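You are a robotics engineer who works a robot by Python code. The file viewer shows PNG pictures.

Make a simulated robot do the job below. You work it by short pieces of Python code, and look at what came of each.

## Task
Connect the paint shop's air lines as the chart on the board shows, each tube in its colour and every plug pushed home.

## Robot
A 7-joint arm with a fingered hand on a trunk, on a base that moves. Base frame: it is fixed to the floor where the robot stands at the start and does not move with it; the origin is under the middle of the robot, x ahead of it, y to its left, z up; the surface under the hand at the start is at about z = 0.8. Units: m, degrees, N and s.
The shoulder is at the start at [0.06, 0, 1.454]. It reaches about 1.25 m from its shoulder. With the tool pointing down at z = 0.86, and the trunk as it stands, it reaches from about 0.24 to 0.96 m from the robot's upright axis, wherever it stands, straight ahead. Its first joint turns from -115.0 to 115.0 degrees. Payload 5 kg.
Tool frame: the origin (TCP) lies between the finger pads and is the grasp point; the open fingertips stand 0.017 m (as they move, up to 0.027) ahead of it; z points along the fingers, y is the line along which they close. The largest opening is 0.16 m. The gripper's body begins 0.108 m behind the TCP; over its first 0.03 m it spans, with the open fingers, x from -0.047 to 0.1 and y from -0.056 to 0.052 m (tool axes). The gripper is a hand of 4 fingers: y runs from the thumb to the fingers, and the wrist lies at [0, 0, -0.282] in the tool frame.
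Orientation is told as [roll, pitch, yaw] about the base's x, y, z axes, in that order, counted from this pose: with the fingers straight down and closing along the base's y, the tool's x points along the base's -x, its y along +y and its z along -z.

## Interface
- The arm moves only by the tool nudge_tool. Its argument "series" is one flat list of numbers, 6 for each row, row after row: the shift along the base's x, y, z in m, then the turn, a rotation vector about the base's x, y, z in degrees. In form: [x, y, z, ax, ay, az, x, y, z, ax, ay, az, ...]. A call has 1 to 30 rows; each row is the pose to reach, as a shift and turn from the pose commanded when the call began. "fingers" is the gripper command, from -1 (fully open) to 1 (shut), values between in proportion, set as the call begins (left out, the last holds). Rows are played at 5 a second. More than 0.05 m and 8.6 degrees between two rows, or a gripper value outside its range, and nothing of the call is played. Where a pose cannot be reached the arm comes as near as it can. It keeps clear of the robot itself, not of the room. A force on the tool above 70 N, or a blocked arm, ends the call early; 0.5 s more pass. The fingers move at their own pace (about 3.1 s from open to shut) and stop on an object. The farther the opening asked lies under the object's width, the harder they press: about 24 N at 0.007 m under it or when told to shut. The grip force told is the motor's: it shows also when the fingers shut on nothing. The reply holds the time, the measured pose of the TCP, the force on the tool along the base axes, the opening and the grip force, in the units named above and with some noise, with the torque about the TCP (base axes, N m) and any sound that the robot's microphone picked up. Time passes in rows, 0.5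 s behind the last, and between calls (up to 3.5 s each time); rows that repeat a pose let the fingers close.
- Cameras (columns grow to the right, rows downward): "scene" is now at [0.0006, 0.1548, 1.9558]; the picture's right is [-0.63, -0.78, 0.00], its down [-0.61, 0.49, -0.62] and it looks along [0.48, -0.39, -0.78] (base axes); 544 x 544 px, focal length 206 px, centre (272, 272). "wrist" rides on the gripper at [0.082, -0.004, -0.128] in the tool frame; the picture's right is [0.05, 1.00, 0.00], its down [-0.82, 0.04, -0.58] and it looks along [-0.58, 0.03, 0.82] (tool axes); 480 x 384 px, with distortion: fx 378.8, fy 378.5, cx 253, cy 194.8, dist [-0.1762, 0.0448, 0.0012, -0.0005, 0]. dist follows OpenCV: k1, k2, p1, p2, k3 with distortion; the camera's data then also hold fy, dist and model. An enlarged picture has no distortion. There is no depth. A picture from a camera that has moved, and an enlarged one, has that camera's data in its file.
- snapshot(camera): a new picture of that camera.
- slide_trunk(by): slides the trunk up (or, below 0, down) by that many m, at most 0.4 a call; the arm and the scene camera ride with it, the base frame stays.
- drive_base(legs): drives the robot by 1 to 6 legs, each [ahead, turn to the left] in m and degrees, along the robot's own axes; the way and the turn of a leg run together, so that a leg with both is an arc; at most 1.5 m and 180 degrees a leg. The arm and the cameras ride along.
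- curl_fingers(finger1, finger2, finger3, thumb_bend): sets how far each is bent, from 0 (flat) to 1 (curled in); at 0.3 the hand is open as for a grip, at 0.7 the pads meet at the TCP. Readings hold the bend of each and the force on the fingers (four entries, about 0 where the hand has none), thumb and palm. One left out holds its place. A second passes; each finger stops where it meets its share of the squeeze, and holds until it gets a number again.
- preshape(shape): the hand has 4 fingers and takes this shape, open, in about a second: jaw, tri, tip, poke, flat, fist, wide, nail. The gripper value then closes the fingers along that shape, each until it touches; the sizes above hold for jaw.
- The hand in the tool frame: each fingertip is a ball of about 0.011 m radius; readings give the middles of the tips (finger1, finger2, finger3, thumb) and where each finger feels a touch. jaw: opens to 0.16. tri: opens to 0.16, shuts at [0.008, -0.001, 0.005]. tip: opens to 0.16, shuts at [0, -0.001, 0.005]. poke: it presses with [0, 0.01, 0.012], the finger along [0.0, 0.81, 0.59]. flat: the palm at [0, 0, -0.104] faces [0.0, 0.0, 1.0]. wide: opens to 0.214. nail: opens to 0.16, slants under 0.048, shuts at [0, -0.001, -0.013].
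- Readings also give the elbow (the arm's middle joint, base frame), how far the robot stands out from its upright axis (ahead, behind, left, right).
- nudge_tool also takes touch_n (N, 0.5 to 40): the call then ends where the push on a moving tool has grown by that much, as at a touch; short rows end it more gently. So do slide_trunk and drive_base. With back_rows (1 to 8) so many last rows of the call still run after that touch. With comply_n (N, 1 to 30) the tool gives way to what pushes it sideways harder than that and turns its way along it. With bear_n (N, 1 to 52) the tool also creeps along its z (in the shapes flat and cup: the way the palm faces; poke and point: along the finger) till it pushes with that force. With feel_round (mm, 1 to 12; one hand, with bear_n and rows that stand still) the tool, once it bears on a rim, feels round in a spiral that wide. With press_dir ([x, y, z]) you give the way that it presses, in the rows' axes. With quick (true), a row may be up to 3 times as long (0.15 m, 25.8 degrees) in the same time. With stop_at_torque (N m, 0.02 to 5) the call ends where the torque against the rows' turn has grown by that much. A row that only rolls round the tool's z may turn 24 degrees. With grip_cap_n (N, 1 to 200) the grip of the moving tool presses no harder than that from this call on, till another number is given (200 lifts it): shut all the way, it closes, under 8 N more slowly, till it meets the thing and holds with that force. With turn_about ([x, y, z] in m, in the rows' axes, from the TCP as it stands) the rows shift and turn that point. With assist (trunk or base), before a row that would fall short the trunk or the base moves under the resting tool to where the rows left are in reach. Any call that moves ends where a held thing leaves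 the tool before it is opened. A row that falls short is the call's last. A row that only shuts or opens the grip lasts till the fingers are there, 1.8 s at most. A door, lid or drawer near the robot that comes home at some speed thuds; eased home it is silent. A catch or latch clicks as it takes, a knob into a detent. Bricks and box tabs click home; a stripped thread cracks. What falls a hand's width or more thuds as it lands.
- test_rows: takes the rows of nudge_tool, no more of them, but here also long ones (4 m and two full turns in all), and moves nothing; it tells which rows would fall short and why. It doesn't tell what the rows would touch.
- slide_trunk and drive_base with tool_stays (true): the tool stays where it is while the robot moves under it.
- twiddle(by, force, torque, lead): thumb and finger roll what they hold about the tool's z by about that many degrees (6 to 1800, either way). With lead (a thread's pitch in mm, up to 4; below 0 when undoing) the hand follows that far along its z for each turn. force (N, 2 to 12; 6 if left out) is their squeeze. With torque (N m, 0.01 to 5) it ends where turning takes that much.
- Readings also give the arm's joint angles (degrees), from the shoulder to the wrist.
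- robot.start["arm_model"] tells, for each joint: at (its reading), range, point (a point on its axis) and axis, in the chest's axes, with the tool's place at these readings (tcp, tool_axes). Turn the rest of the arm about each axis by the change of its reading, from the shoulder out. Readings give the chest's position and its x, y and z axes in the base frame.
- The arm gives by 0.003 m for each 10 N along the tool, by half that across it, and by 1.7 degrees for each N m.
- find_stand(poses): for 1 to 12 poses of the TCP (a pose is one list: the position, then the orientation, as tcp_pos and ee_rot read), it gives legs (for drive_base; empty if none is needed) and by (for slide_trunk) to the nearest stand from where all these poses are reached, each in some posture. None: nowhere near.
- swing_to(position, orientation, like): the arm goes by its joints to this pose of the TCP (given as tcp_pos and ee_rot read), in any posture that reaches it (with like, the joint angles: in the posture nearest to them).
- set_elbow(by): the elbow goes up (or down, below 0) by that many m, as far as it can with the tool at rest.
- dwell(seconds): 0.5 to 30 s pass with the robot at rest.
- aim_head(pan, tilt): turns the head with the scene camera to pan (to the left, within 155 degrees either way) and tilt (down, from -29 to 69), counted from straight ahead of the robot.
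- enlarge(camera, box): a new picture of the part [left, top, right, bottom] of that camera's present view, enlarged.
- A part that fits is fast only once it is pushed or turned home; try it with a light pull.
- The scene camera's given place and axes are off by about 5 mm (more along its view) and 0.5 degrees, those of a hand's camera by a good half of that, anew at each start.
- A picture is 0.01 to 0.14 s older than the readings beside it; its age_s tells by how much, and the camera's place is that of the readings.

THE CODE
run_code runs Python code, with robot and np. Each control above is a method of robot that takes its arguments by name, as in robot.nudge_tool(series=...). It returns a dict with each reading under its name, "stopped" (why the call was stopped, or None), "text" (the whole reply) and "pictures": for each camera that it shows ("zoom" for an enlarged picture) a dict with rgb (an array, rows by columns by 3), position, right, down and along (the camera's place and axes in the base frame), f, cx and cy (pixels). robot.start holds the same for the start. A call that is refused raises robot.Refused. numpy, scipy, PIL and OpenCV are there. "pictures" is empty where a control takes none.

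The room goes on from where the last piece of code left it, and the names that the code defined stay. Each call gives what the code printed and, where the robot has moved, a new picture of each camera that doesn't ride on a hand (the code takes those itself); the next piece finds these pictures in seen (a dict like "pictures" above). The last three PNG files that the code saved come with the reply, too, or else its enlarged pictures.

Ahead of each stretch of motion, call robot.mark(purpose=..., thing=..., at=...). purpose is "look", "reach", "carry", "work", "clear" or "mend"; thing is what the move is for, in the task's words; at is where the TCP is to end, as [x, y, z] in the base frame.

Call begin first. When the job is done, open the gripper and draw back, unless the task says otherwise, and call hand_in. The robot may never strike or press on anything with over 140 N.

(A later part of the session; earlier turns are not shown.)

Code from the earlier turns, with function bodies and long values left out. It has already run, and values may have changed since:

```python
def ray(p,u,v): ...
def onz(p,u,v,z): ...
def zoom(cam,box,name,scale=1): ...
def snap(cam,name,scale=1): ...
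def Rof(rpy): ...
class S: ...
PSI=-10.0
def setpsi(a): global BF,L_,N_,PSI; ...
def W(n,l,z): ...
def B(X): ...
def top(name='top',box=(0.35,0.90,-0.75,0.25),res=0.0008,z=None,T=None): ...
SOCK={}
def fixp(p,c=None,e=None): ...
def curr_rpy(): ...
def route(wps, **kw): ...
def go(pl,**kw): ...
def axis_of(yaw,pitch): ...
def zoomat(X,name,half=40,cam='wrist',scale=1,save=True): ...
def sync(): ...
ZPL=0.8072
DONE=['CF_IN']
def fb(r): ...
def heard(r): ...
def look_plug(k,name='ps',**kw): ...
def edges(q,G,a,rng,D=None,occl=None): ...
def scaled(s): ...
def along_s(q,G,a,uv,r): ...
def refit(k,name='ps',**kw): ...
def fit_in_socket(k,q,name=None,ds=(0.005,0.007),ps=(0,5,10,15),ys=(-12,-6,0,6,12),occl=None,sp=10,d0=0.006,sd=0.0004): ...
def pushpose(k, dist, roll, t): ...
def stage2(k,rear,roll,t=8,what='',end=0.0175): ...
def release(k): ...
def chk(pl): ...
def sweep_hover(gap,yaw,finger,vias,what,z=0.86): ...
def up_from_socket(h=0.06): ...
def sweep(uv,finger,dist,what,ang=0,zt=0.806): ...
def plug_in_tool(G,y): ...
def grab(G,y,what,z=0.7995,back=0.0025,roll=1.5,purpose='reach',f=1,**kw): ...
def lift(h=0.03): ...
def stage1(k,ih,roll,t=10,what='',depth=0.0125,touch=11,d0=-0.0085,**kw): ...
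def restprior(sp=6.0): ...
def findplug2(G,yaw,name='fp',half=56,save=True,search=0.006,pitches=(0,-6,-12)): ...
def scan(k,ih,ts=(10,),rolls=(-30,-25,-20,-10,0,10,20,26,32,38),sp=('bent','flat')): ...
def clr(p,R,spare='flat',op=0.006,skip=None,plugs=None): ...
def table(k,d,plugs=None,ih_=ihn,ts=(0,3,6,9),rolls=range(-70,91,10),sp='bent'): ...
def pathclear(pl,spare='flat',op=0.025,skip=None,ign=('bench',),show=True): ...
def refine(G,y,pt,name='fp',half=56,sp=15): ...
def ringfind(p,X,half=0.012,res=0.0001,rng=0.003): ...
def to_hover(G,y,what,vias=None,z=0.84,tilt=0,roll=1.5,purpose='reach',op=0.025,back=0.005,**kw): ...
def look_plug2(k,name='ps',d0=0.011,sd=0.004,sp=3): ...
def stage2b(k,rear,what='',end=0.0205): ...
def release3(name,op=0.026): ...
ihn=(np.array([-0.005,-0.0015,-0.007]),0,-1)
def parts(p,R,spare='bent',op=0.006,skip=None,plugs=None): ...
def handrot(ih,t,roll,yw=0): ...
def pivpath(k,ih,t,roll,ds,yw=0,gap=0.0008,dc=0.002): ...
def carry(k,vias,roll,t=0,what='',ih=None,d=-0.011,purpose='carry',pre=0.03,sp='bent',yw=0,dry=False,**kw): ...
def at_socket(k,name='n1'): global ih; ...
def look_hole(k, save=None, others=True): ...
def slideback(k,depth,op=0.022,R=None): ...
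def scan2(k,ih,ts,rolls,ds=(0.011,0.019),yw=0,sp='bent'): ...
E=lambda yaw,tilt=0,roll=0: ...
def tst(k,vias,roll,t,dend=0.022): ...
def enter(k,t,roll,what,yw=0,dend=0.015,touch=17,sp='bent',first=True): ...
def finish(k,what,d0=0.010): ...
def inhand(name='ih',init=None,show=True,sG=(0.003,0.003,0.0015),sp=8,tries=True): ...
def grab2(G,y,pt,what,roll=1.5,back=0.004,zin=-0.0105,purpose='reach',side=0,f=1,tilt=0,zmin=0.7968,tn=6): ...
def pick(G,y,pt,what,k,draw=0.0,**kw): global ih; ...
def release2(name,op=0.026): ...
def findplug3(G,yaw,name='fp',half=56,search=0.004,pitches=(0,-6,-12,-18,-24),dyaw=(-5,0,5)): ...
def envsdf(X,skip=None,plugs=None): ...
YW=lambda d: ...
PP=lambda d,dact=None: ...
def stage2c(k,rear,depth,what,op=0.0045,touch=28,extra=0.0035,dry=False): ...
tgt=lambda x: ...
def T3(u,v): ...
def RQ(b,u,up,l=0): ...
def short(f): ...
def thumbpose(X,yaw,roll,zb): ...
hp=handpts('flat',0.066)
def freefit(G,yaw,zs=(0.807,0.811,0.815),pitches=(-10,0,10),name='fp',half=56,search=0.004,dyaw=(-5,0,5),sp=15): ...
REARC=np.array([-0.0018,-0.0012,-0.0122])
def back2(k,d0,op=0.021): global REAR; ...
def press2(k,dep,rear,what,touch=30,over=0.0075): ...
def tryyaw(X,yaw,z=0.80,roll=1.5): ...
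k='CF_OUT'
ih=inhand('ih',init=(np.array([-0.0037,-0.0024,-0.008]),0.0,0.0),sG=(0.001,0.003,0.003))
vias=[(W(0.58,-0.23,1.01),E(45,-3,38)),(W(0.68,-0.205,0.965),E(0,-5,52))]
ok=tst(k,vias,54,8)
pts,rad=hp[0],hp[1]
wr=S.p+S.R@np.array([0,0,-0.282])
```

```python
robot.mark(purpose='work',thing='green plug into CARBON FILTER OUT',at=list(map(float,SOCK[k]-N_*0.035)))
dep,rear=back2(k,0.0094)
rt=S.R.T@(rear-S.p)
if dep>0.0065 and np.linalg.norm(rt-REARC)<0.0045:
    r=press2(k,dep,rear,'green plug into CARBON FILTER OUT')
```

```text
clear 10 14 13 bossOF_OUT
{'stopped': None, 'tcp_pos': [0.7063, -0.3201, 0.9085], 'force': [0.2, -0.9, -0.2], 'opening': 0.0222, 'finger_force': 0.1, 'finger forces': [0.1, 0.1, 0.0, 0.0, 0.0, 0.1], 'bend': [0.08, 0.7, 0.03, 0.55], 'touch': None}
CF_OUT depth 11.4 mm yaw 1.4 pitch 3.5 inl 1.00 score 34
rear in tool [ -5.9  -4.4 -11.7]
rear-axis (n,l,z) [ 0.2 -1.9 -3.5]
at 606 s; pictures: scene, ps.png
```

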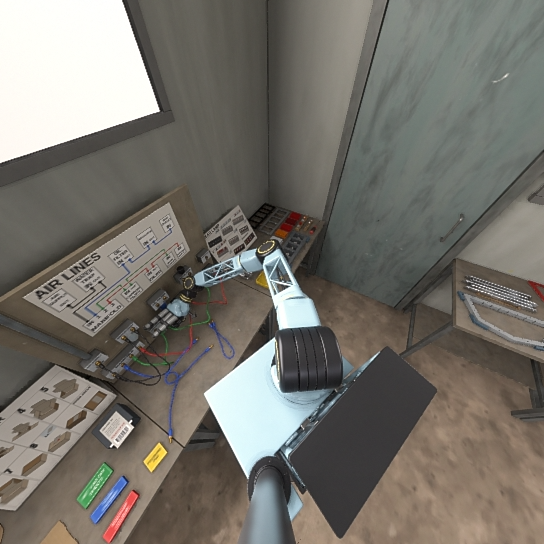

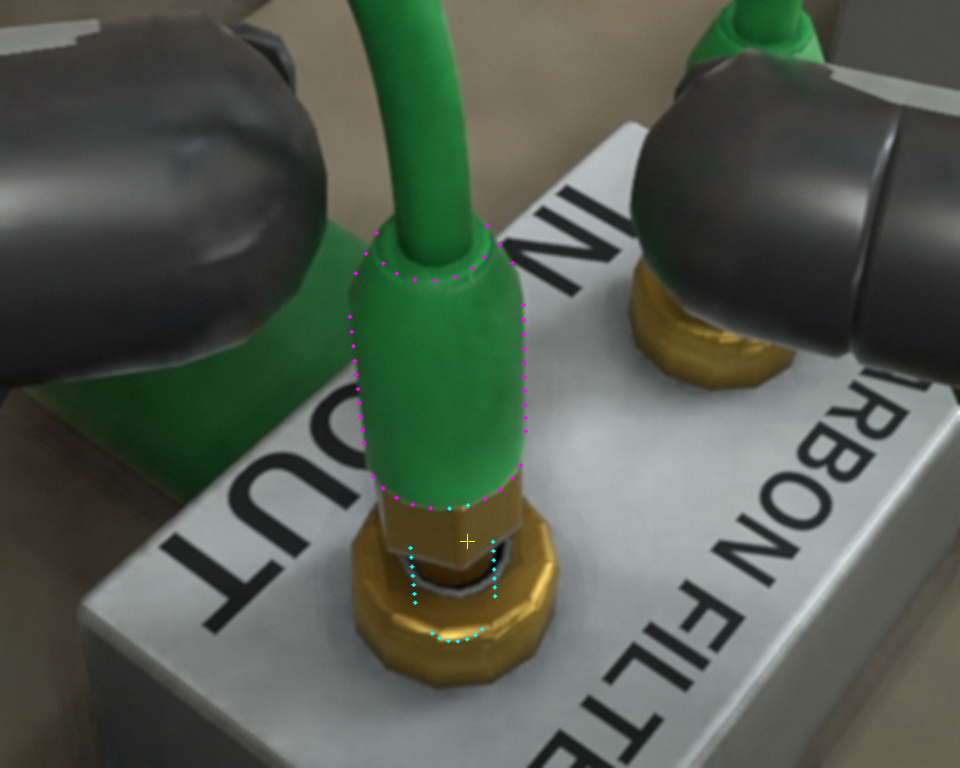

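```python
look_hole(k)
dep,rear=look_plug2(k,d0=0.0105)
ax=SOCK[k]-N_*(0.0502-dep)
print('rear-axis (n,l,z)',((B(rear)-B(ax))*1000).round(1))
```

```text
holes [('CF_OUT', 0.32, [-0.7, 0.1])] offset [ 0.3 -0.5 -0. ]
CF_OUT depth 10.8 mm yaw 1.7 pitch 3.0 inl 1.00 score 35
rear in tool [ -4.8  -4.3 -13. ]
rear-axis (n,l,z) [ 0.1 -1.2 -2.6]
at 606 s; pictures: ps.png
```

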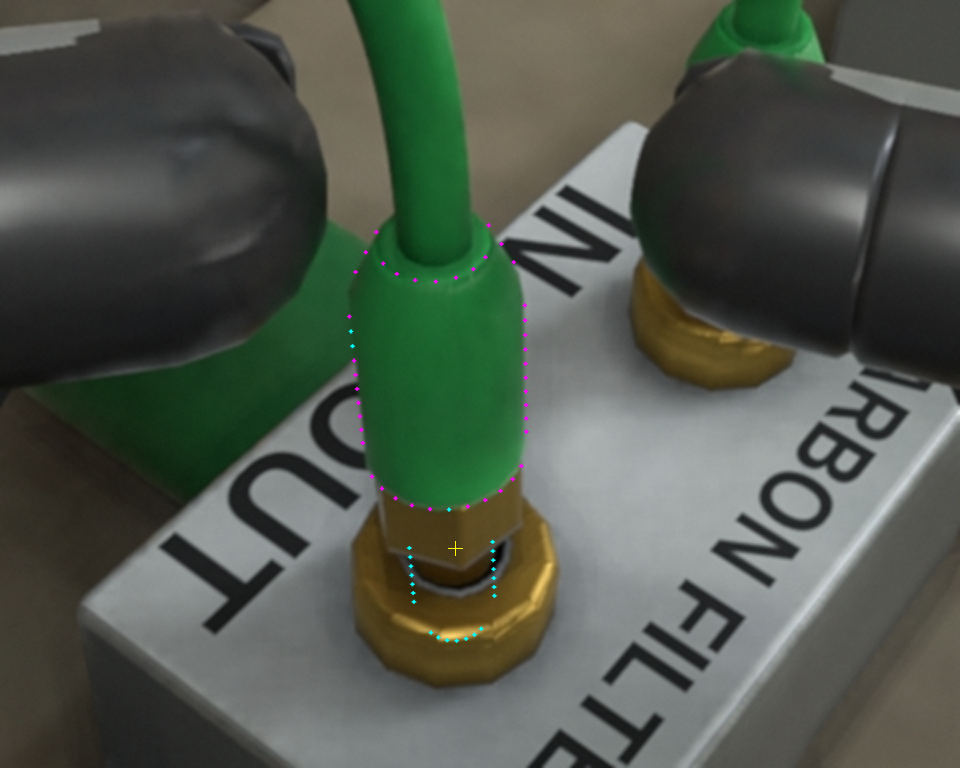

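```python
r=press2(k,dep,rear,'green plug into CARBON FILTER OUT',over=0.007)
```

```text
{'stopped': None, 'tcp_pos': [0.7089, -0.3245, 0.9063], 'force': [0.6, 0.1, -0.2], 'opening': 0.0061, 'finger_force': 20.8, 'finger forces': [0.1, 2.0, 0.1, 0.0, 1.7, 0.0], 'bend': [0.02, 0.73, 0.03, 0.6], 'touch': [None, [-0.0045, 0.0053, -0.0118], None, [-0.004, -0.0048, -0.0123]]}
clear 13 14 14 13 12 11 10 9 8 7 6 5 4 3 3 bossOF_OUT
{'stopped': None, 'tcp_pos': [0.717, -0.3222, 0.9089], 'force': [-21.5, 2.7, -1.8], 'opening': 0.0042, 'finger_force': 24.1, 'finger forces': [0.1, 19.7, 0.1, 0.0, 24.1, 0.0], 'bend': [0.27, 0.75, 0.23, 0.87], 'touch': [None, [-0.0025, 0.0039, -0.0116], None, [-0.0026, -0.0073, -0.0138]]}
['heard: snap']
at 610 s; pictures: scene, n2.png
```

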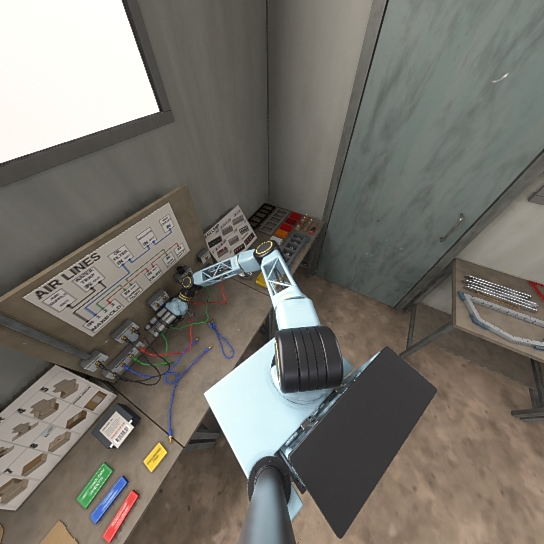

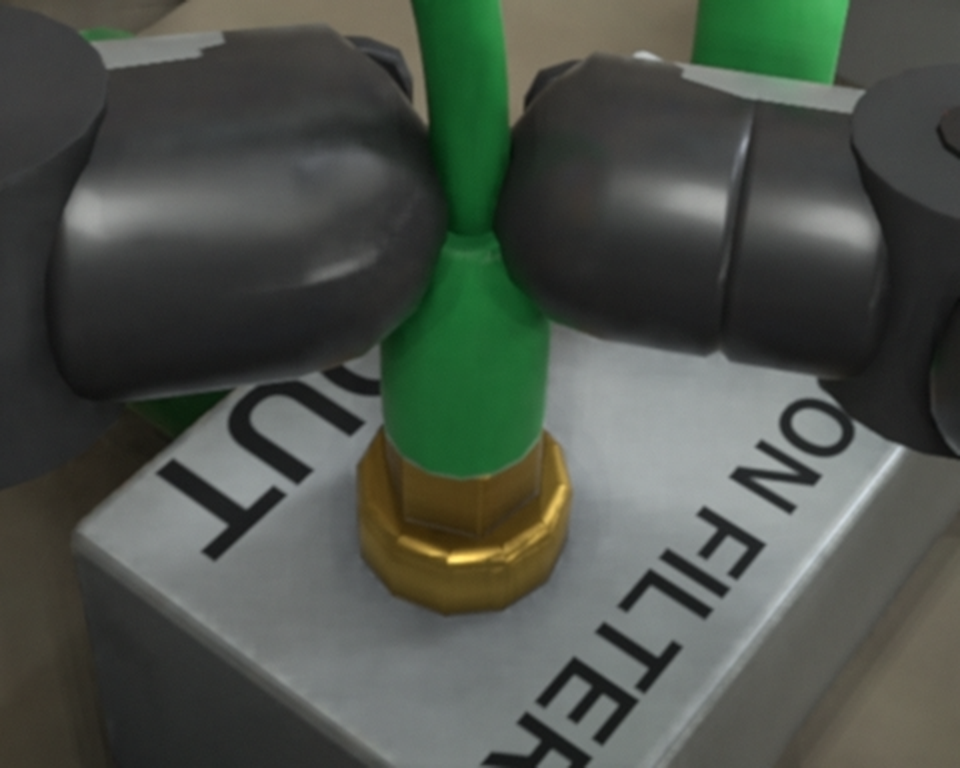

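```python
DONE.append('CF_OUT')
release3('green plug in CARBON FILTER OUT')
snap('wrist','w1',2)
top('t0')
print(B(S.p),curr_rpy())
```

```text
{'stopped': None, 'tcp_pos': [0.6953, -0.3361, 0.9212], 'force': [-0.3, -0.8, -0.1], 'opening': 0.0253, 'finger_force': 0.0, 'finger forces': [0.0, 0.1, 0.1, 0.0, 0.1, 0.0], 'bend': [0.02, 0.69, 0.01, 0.54], 'touch': None}
[ 0.7443 -0.2167  0.9191] [ 54.0534  -5.4062 -15.1571]
at 611 s; pictures: scene, w1.png, t0.png
```

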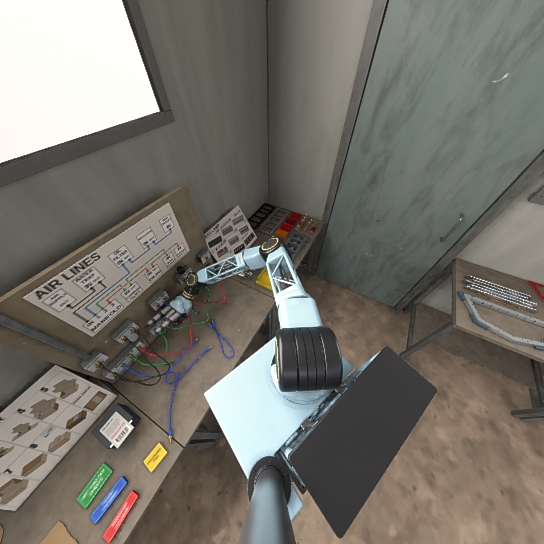

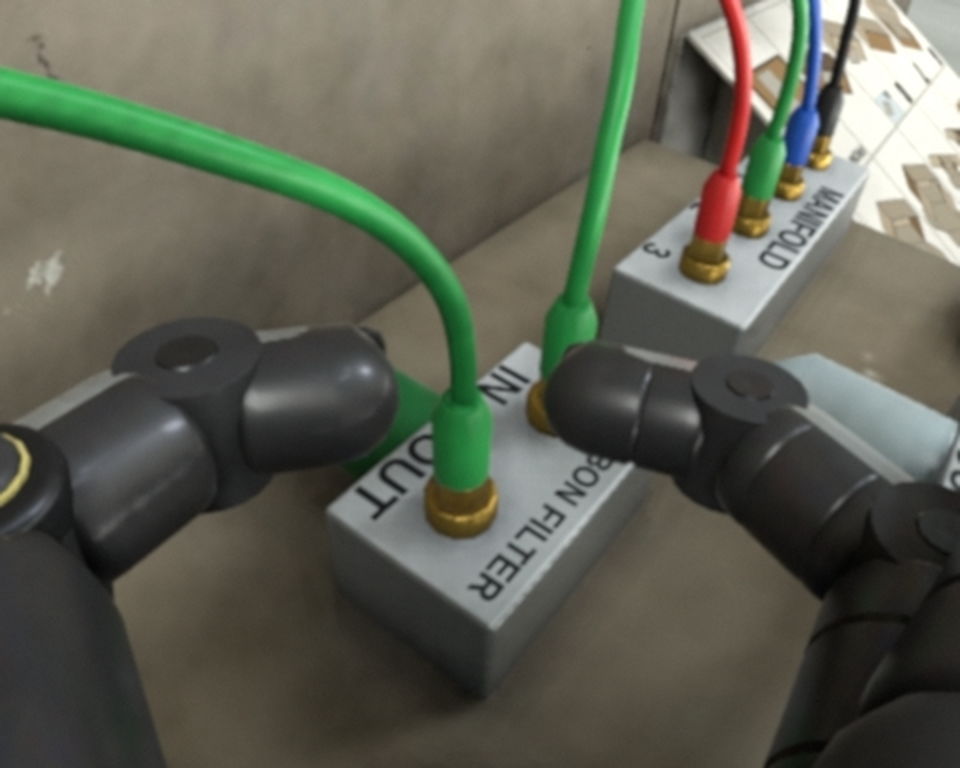

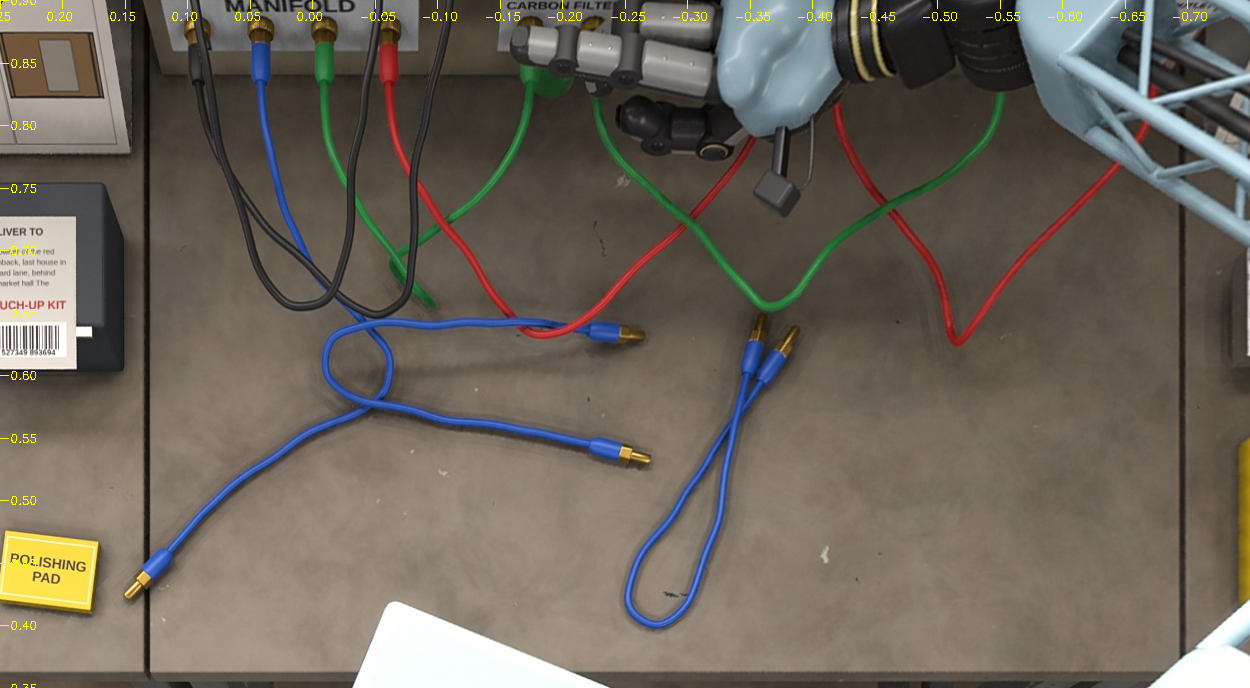

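```python
sync()
G=T3(605,450); y=PSI-104.5
k='REG_IN'
lat=axis_of(y+90,0)
vias=[(W(0.727,-0.228,0.945),E(-6,-5,52)),(W(0.66,-0.24,0.995),E(-10,-3,35)),(W(0.54,-0.235,0.99),E(-55,0,12))]
to_hover(G-lat*0.045,y,'blue tube, plug for REGULATOR IN',vias=vias,z=0.835,roll=2)
top('t0')
```

```text
clear 16 43 48 53 55 61 70 83 99 107 105 96 96 91 91 101 107 plugOIL_IN
17 {'stopped': None, 'clock': 615.5, 'tcp_pos': [0.456, -0.298, 0.8365], 'ee_rot': [2.2, -0.3, -114.0], 'force': [0.0, -0.8, -0.8], 'moment': [-0.01, -0.03, -0.04], 'opening': 0.0253, 'finger_force': 0.0, 'joint angles': [-17.3, 71.0, 8.0, 121.4, 30.2, -16.6, -17.2]}
at 616 s; pictures: scene, n1.png, t0.png
```

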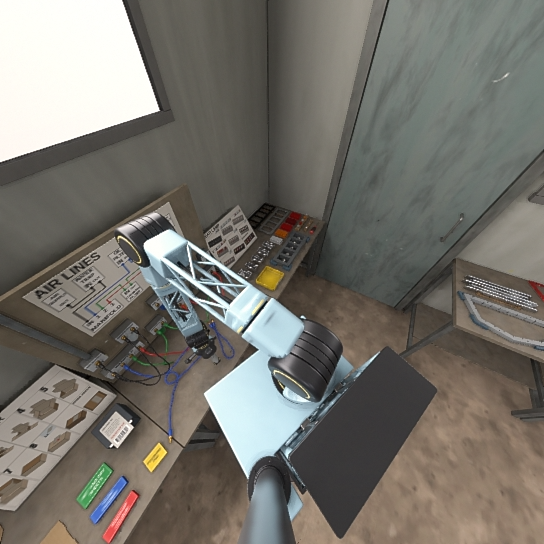

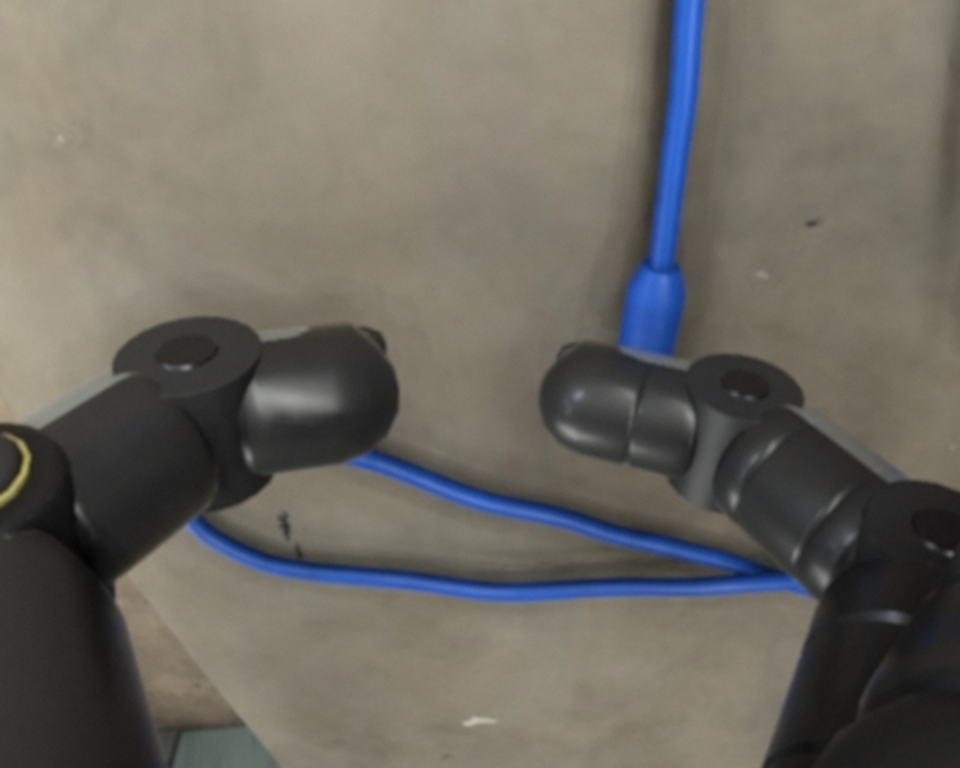

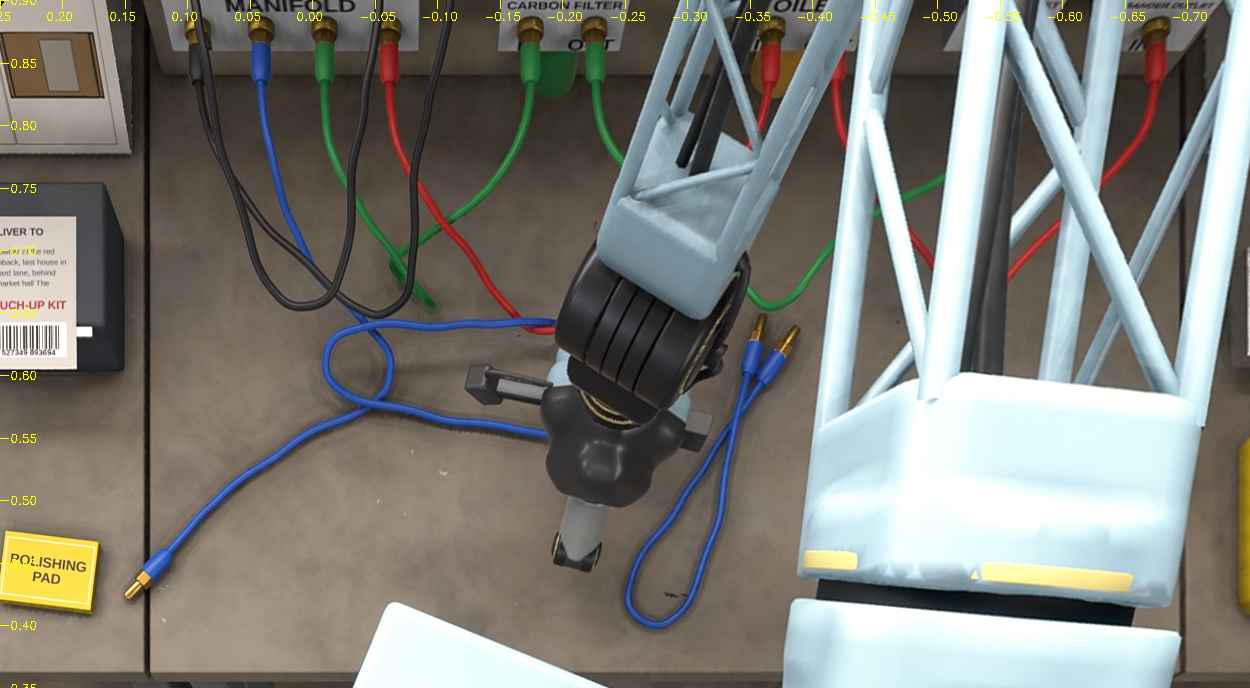

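```python
base=fixp(sync())
G0=onz(base,651/2,318/2,ZPL); print(B(G0),B(G))
e=E(-104,0,2); R=Rof(e)
p=G0-R@np.array([-0.005,-0.0018,-0.0077]); p[2]=0.8215
p1=S.p+lat*0.006; p1[2]=0.8235
pl=route([(p1,e),(p,e)],step=0.014,blend=0.008)
robot.mark(purpose='reach',thing='blue tube, plug for REGULATOR IN',at=list(map(float,p)))
r=go(pl,verbose=False); print(fb(r))
sync(); snap('wrist','n1',2)
G,y,pt=findplug3(G0,y)
```

```text
[ 0.5395 -0.234   0.8072] [ 0.54   -0.234   0.8072]
{'stopped': None, 'tcp_pos': [0.4968, -0.3164, 0.8244], 'force': [-0.3, 0.7, 1.2], 'opening': 0.0253, 'finger_force': 0.0, 'finger forces': [0.0, 0.0, 0.0, 0.0, 0.0, 0.1], 'bend': [0.02, 0.69, 0.01, 0.54], 'touch': None}
plug [ 0.5409 -0.2344  0.8076] yaw -105.1 pitch -1.2 inl 0.98 score 58
at 618 s; pictures: scene, n1.png, fp.png
```

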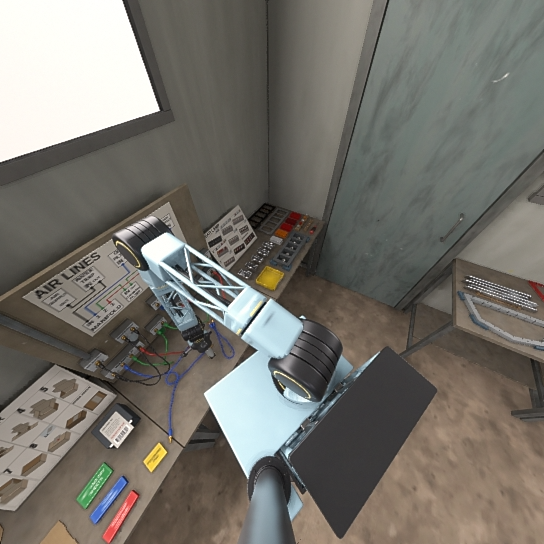

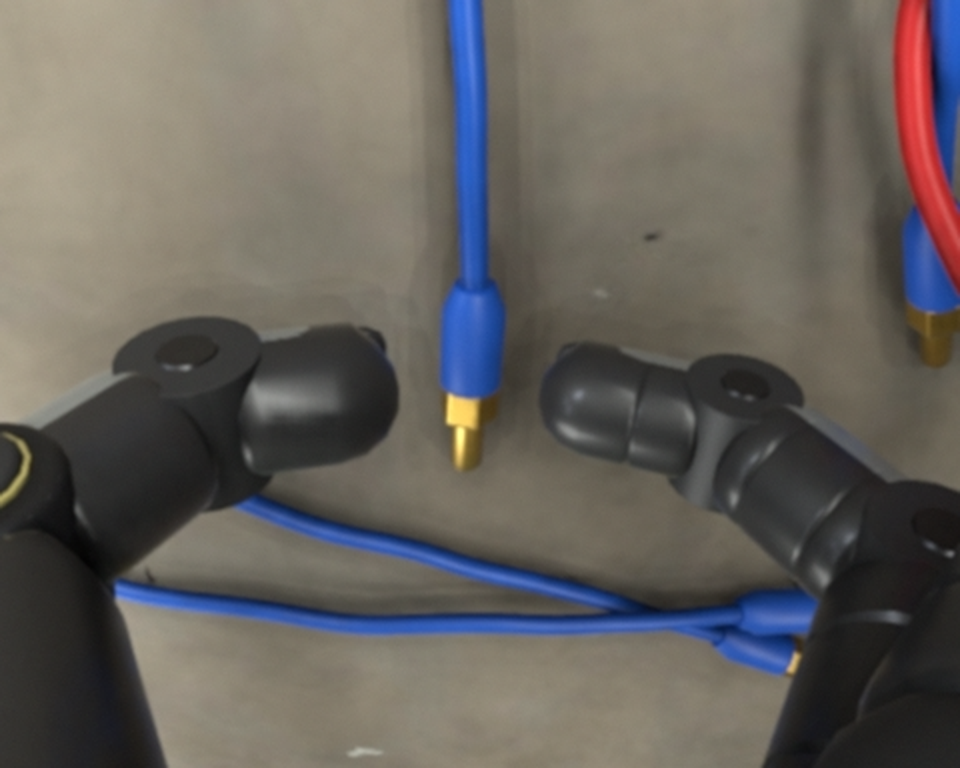

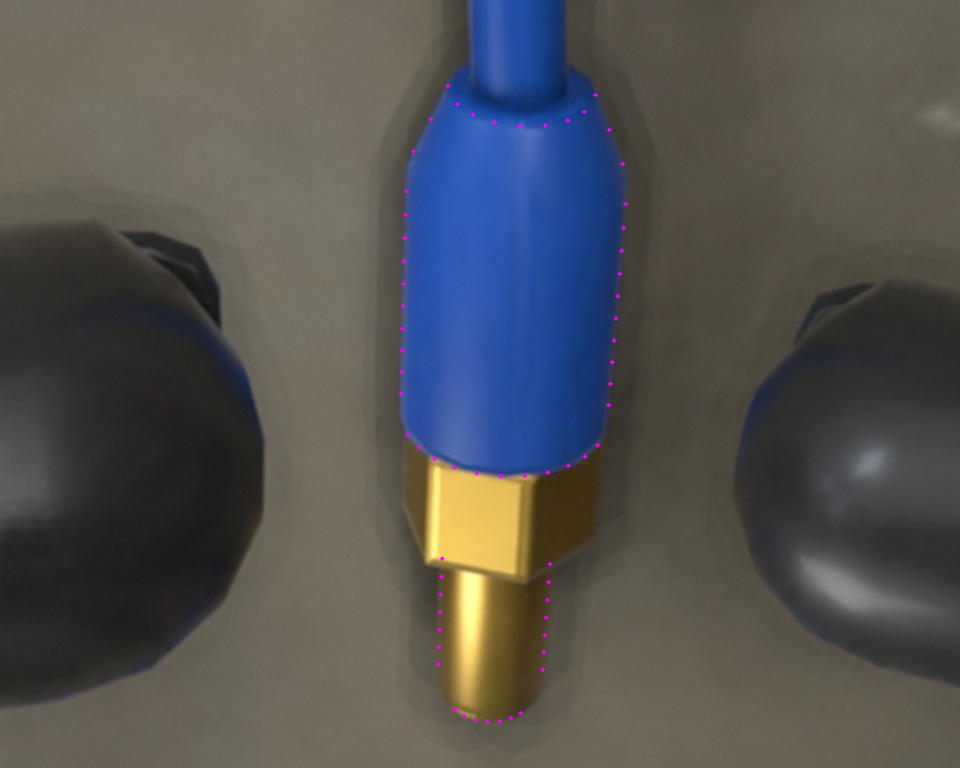

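```python
ok=pick(G,y,pt,'blue tube, plug for REGULATOR IN',k,roll=2)
print(ok,ih)
snap('wrist','w1',2)
```

```text
{'stopped': None, 'tcp_pos': [0.4972, -0.319, 0.8007], 'force': [-0.8, -0.6, 3.6], 'opening': 0.0255, 'finger_force': 0.0, 'finger forces': [0.1, 0.1, 0.0, 0.0, 2.6, 0.0], 'bend': [0.01, 0.69, 0.01, 0.54], 'touch': [None, None, None, [-0.0001, -0.0257, -0.0013]]}
plug in tool [ -1.8  -2.7 -10. ]
{'stopped': None, 'tcp_pos': [0.4977, -0.3182, 0.7992], 'force': [1.2, -0.4, 1.3], 'opening': 0.0075, 'finger_force': 22.8, 'finger forces': [0.1, 13.4, 0.0, 0.0, 13.9, 0.0], 'bend': [0.05, 0.74, 0.05, 0.58], 'touch': [None, [-0.0005, 0.0042, -0.0107], None, [0.0002, -0.0085, -0.009]]}
expected in hand [ -2.1  -2.1 -10.5] [-0.3 -1.4]
in hand G [ -3.3  -2.6 -10.1] yaw 0.9 pitch -1.5 inl 0.98 score 36 scale 0.990
{'stopped': None, 'tcp_pos': [0.4977, -0.3204, 0.8227], 'force': [0.1, 0.2, 0.0], 'opening': 0.004, 'finger_force': 15.3, 'finger forces': [0.0, 11.3, 0.0, 0.1, 10.9, 0.0], 'bend': [0.16, 0.74, 0.16, 0.59], 'touch': [None, [0.0, 0.0039, -0.0052], None, [0.0012, -0.0079, -0.006]]}
in hand G [-3.8 -2.8 -6.4] yaw -0.0 pitch -0.7 inl 0.77 score 27 scale 0.995
good grip
True (array([-0.0038, -0.0028, -0.0064]), np.float64(-0.0008755916941990385), np.float64(-0.6706632824047248))
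at 622 s; pictures: scene, ih.png, w1.png
```

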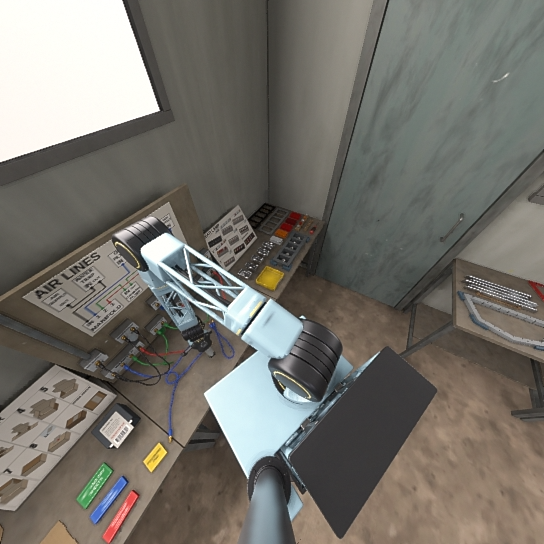

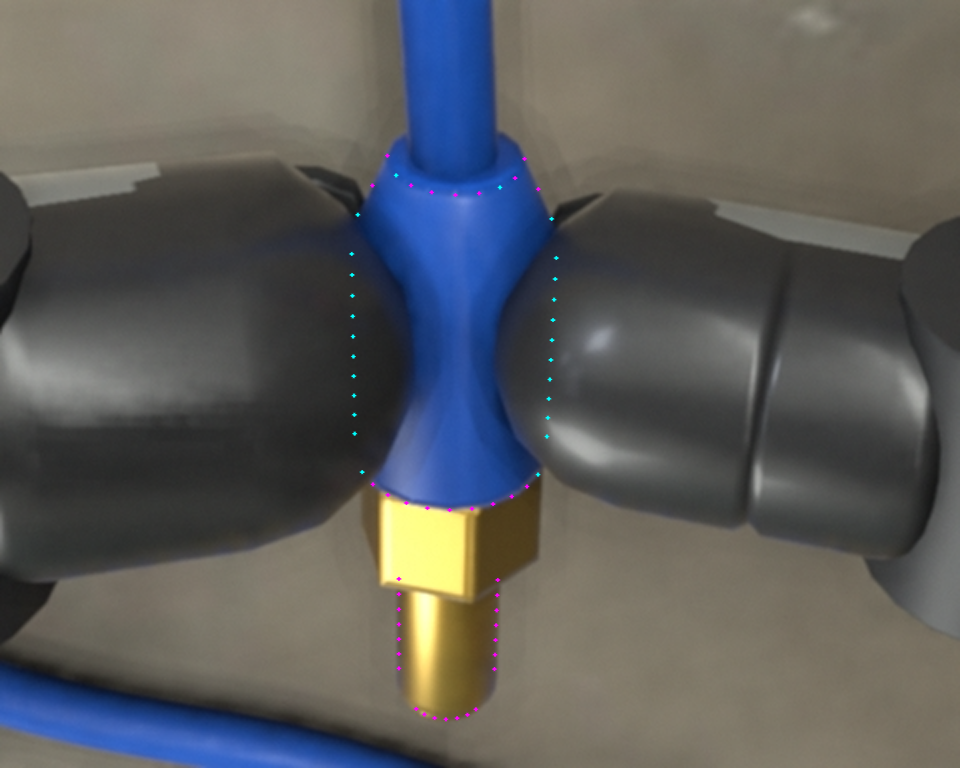

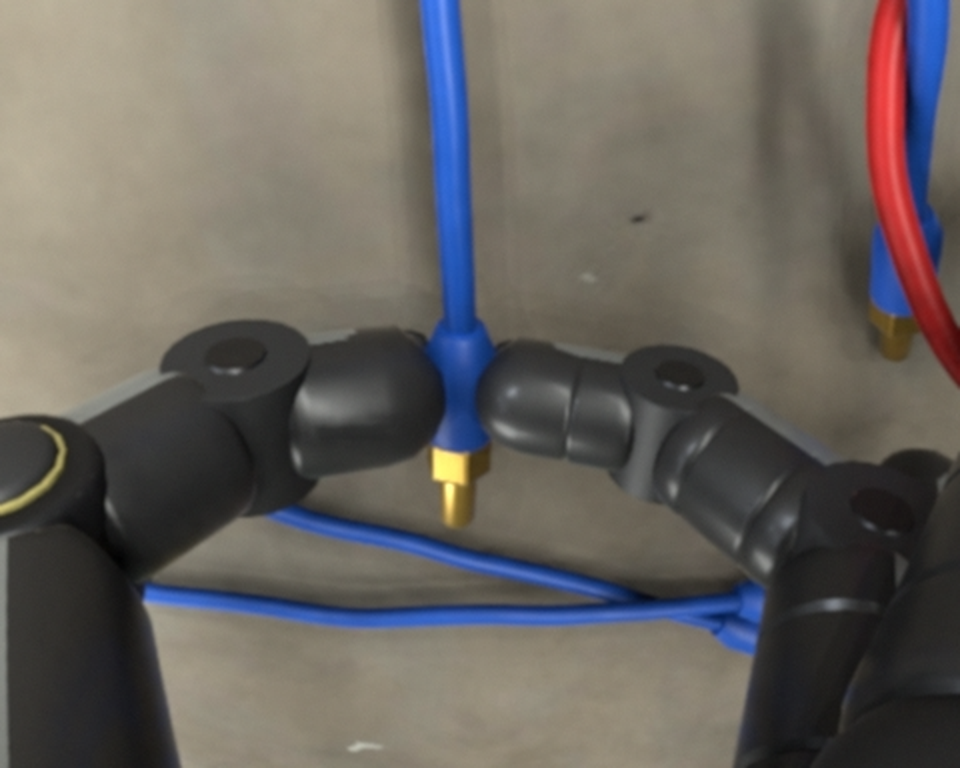

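```python
base=fixp(sync())
zoom('wrist',(360,60,480,200),'z1',1)
sc_=fixp(snap('scene','s0')) if False else None
cam=np.array(seen['scene']['position'])
# red strand in earlier top view (px)
red=[(545,336),(570,328),(600,311),(630,280),(660,250),(690,222)]
for (u,v) in [(890,10),(885,150),(905,270),(950,360)]:
    o=np.array(base['position']); d=ray(base,u/2,v/2); d=d[1] if isinstance(d,tuple) else d; d=d/np.linalg.norm(d)
    best=None
    for a,b in zip(red[:-1],red[1:]):
        for s in np.linspace(0,1,11):
            X=T3(a[0]+(b[0]-a[0])*s,a[1]+(b[1]-a[1])*s); e_=X-cam; e_/=np.linalg.norm(e_)
            A=np.c_[d,-e_]; t=np.linalg.lstsq(A,cam-o,rcond=None)[0]
            P1=o+d*t[0]; P2=cam+e_*t[1]; dd=np.linalg.norm(P1-P2)
            if best is None or dd<best[0]: best=(dd,P1)
    print(round(best[0],4),B(best[1]),(S.R.T@(best[1]-S.p)).round(3))
print(S.last['fingertips'])
```

```text
0.0001 [ 0.7131 -0.2188  0.6547] [0.057 0.153 0.173]
0.0002 [ 0.6091 -0.1908  0.8573] [ 0.057  0.053 -0.033]
0.0001 [ 0.6032 -0.1983  0.8753] [ 0.048  0.05  -0.052]
0.0003 [ 0.6099 -0.2117  0.8768] [ 0.037  0.06  -0.053]
[[0.0299, 0.1075, -0.002], [-0.0007, 0.0104, -0.0119], [-0.0304, 0.1078, -0.002], [0.0005, -0.0171, -0.0145]]
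at 622 s; pictures: z1.png
```

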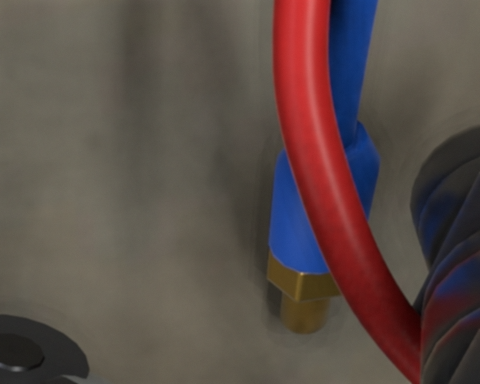

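```python
D0=list(DONE)
ihp=(np.array([-0.0047,-0.0023,-0.0125]),0.0,-13.0)
ro=(-60,-55,-52,-48,-40,-30,0,20,25,30,35,40,50)
print('now'); scan2('REG_IN',ih,(0,3),ro,ds=(0.011,0.022)); scan2('REG_OUT',ih,(0,3),ro,ds=(0.011,0.022))
DONE+=['REG_OUT','GUN','OF_IN','OF_OUT']
print('order 2 last'); scan2('REG_IN',ihp,(0,3),ro,ds=(0.011,0.022),yw=1.5); scan2('REG_IN',ihn,(3,7),ro,ds=(0.011,0.022),yw=1.5)
DONE[:]=D0+['REG_IN','OF_IN']
print('order 1'); scan2('OF_OUT',ihp,(0,),ro,ds=(0.011,0.022)); scan2('OF_OUT',ihn,(0,3),ro,ds=(0.011,0.022)); scan2('REG_OUT',ihn,(0,3),ro,ds=(0.011,0.022))
DONE[:]=D0
```

```text
now
REG_IN t 0 -60:-7/-18 -55:-7/-13 -52:-5/-7 -48:2/0 -40:9/6 -30:13/6 0:5/3 20:7/5 25:9/5 30:14/5 35:16/5 40:17/6 50:17/6
REG_IN t 3 -60:-2/-13 -55:-2/-12 -52:-1/-6 -48:4/0 -40:12/6 -30:14/7 0:5/3 20:7/5 25:9/5 30:14/6 35:17/6 40:17/7 50:17/7
REG_OUT t 0 -60:-0/-1 -55:7/4 -52:6/4 -48:6/3 -40:7/4 -30:9/6 0:6/4 20:10/6 25:12/6 30:13/6 35:16/6 40:17/6 50:-1/-2
REG_OUT t 3 -60:5/-1 -55:8/5 -52:7/5 -48:7/4 -40:7/5 -30:10/7 0:7/4 20:10/7 25:12/7 30:13/7 35:16/7 40:17/7 50:2/-1
order 2 last
REG_IN t 0 -60:6/5 -55:11/6 -52:14/7 -48:17/7 -40:13/7 -30:6/6 0:-14/-13 20:-13/-13 25:-9/-10 30:-6/-6 35:-2/-2 40:2/2 50:10/7
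REG_IN t 3 -60:6/5 -55:11/7 -52:14/7 -48:15/7 -40:11/7 -30:5/6 0:-14/-13 20:-12/-13 25:-8/-10 30:-5/-6 35:-1/-2 40:3/2 50:11/7
REG_IN t 3 -60:1/-10 -55:1/-10 -52:2/-6 -48:7/2 -40:15/8 -30:12/8 0:-10/-9 20:-16/-18 25:-13/-14 30:-9/-10 35:-5/-6 40:-1/-2 50:7/6
REG_IN t 7 -60:6/-2 -55:9/-2 -52:10/0 -48:13/6 -40:18/8 -30:11/8 0:-10/-9 20:-17/-18 25:-13/-14 30:-9/-10 35:-5/-6 40:-1/-2 50:7/6
order 1
OF_OUT t 0 -60:10/3 -55:9/5 -52:7/4 -48:3/3 -40:-3/-3 -30:-10/-10 0:-9/-9 20:2/2 25:6/6 30:9/7 35:11/7 40:14/7 50:17/7
OF_OUT t 0 -60:7/4 -55:5/3 -52:2/2 -48:-1/-1 -40:-7/-7 -30:-14/-14 0:-4/-4 20:9/7 25:11/8 30:13/8 35:15/8 40:17/8 50:-1/-3
OF_OUT t 3 -60:9/4 -55:5/3 -52:3/2 -48:-0/-1 -40:-6/-7 -30:-14/-14 0:-6/-4 20:7/7 25:11/8 30:13/8 35:15/8 40:18/8 50:3/-2
REG_OUT t 0 -60:2/0 -55:5/3 -52:2/2 -48:-1/-1 -40:-7/-7 -30:-14/-14 0:-4/-4 20:9/7 25:11/8 30:13/8 35:15/8 40:17/8 50:-1/-3
REG_OUT t 3 -60:7/1 -55:5/3 -52:3/2 -48:-0/-1 -40:-6/-7 -30:-14/-14 0:-6/-4 20:7/7 25:11/8 30:13/8 35:15/8 40:18/8 50:3/-2
at 622 s; pictures: none, as the robot has not moved
```

```python
k='REG_OUT'
sync()
wps=[(W(0.541,-0.228,0.92),E(-104,0,2)),(W(0.525,-0.20,1.08),E(-98,-10,0)),(W(0.525,-0.21,1.24),E(-92,-18,0)),(W(0.53,-0.30,1.37),E(-85,-20,0))]
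pl=route(wps,step=0.034,astep=8)
ok=chk(pl); print(len(pl),ok); pathclear(pl,'bent',0.006)
if ok:
    robot.mark(purpose='carry',thing='blue tube, plug for REGULATOR OUT',at=list(map(float,SOCK[k]-N_*0.05)))
    r=go(pl); print(fb(r),heard(r))
    top('t0')
```

```text
19 True
clear 97 87 81 85 99 119 127 124 129 141 158 179 203 211 210 209 207 205 205 plugCF_OUT
{'stopped': None, 'clock': 626.6, 'tcp_pos': [0.4723, -0.382, 1.3718], 'ee_rot': [0.1, -19.8, -94.6], 'force': [0.4, 0.2, 0.6], 'moment': [-0.04, 0.01, -0.03], 'opening': 0.0014, 'finger_force': 24.0, 'joint angles': [-86.4, 18.4, -67.9, 128.0, -3.7, 42.2, -4.4]}
{'stopped': None, 'tcp_pos': [0.4723, -0.382, 1.3718], 'force': [0.4, 0.2, 0.6], 'opening': 0.0014, 'finger_force': 24.0, 'finger forces': [0.1, 23.6, 0.0, 0.1, 23.0, 0.0], 'bend': [0.27, 0.74, 0.27, 0.59], 'touch': [None, [0.0007, 0.0039, -0.0034], None, [0.0014, -0.0086, -0.0048]]} None
at 627 s; pictures: scene, t0.png
```

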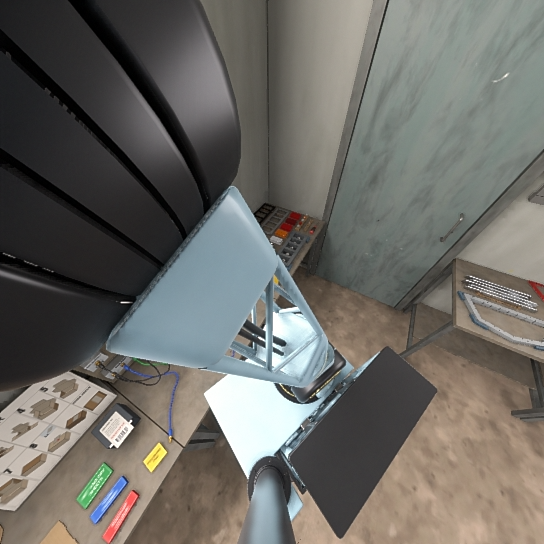

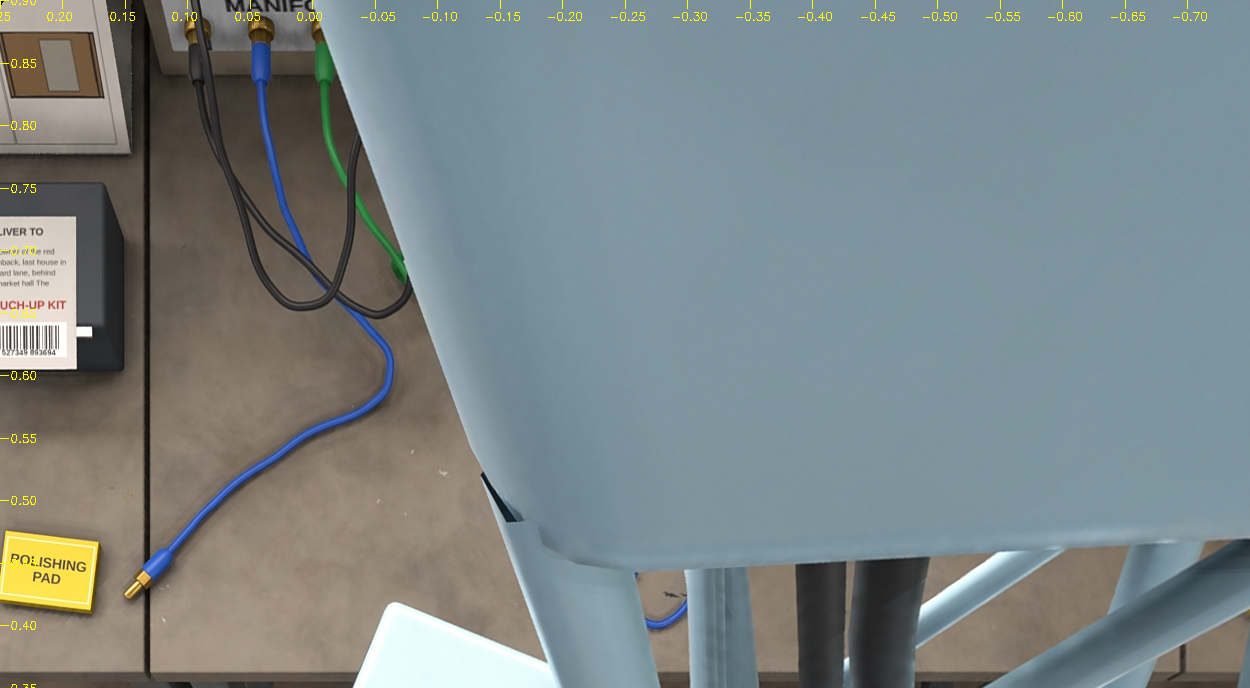

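```python
print(B(np.array(S.last['elbow'])))
sync()
ih=inhand('ih',init=ih,sG=(0.001,0.003,0.002))
vias=[(W(0.535,-0.55,1.345),E(-82,-16)),(W(0.51,-0.555,1.24),E(-80,-10)),(W(0.52,-0.52,1.13),E(-60,-5,5)),(W(0.63,-0.48,1.075),E(-12,0,25))]
print(tst(k,vias,30,0))
carry(k,vias,30,t=0,ih=ih,dry=True,step=0.035)
```

```text
[ 0.1645 -0.1077  1.9189]
in hand G [-3.2 -2.4 -6.8] yaw 0.1 pitch -0.4 inl 0.98 score 36 scale 0.987
every row is in reach
clear 206 205 204 203 202 201 200 201 208 216 222 219 205 189 173 162 152 141 133 126 115 90 65 37 26 boxREG
at 633 s; pictures: scene, ih.png
```

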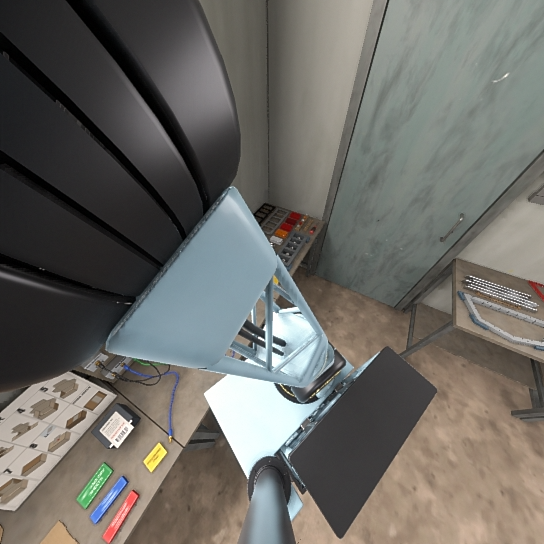

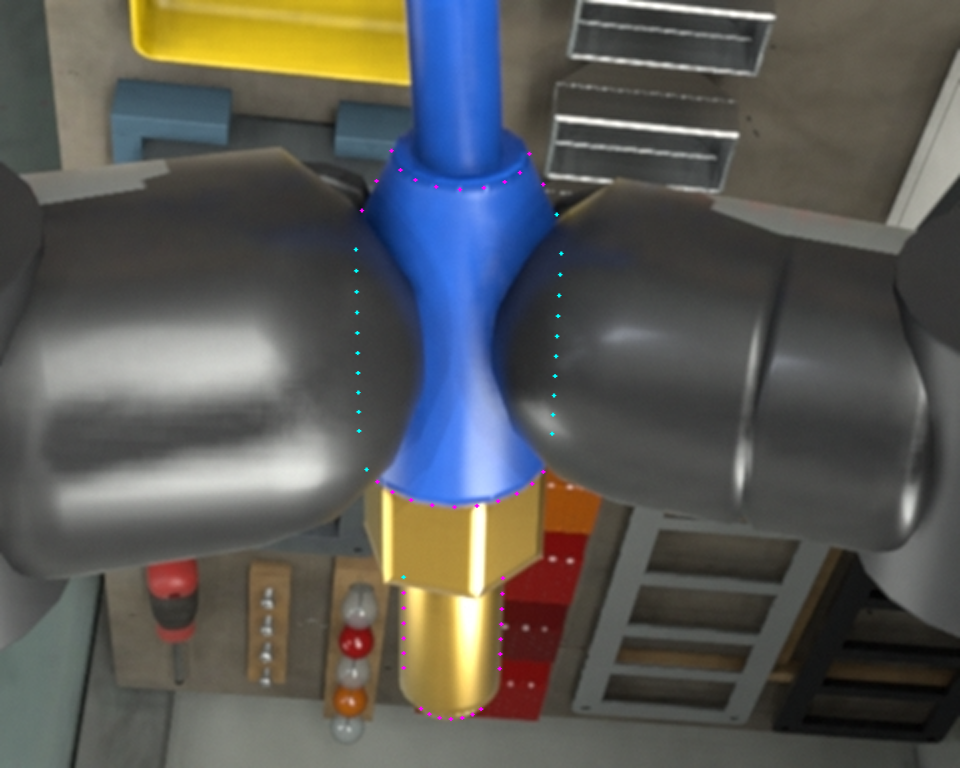

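```python
pl=route(vias[:1],step=0.032,astep=8)
r=go(pl); print(fb(r),heard(r))
top('t0')
```

```text
{'stopped': None, 'clock': 638.4, 'tcp_pos': [0.4377, -0.6294, 1.3465], 'ee_rot': [0.2, -16.3, -91.5], 'force': [0.7, 0.4, -0.2], 'moment': [-0.04, 0.02, 0.01], 'opening': 0.0014, 'finger_force': 24.0, 'joint angles': [-39.7, 22.5, -51.7, 121.5, 8.8, 33.9, -45.1]}
{'stopped': None, 'tcp_pos': [0.4377, -0.6294, 1.3465], 'force': [0.7, 0.4, -0.2], 'opening': 0.0014, 'finger_force': 24.0, 'finger forces': [0.1, 23.8, 0.0, 0.0, 23.3, 0.0], 'bend': [0.27, 0.74, 0.27, 0.59], 'touch': [None, [0.0013, 0.0038, -0.0044], None, [0.0017, -0.0077, -0.0056]]} None
at 639 s; pictures: scene, t0.png
```

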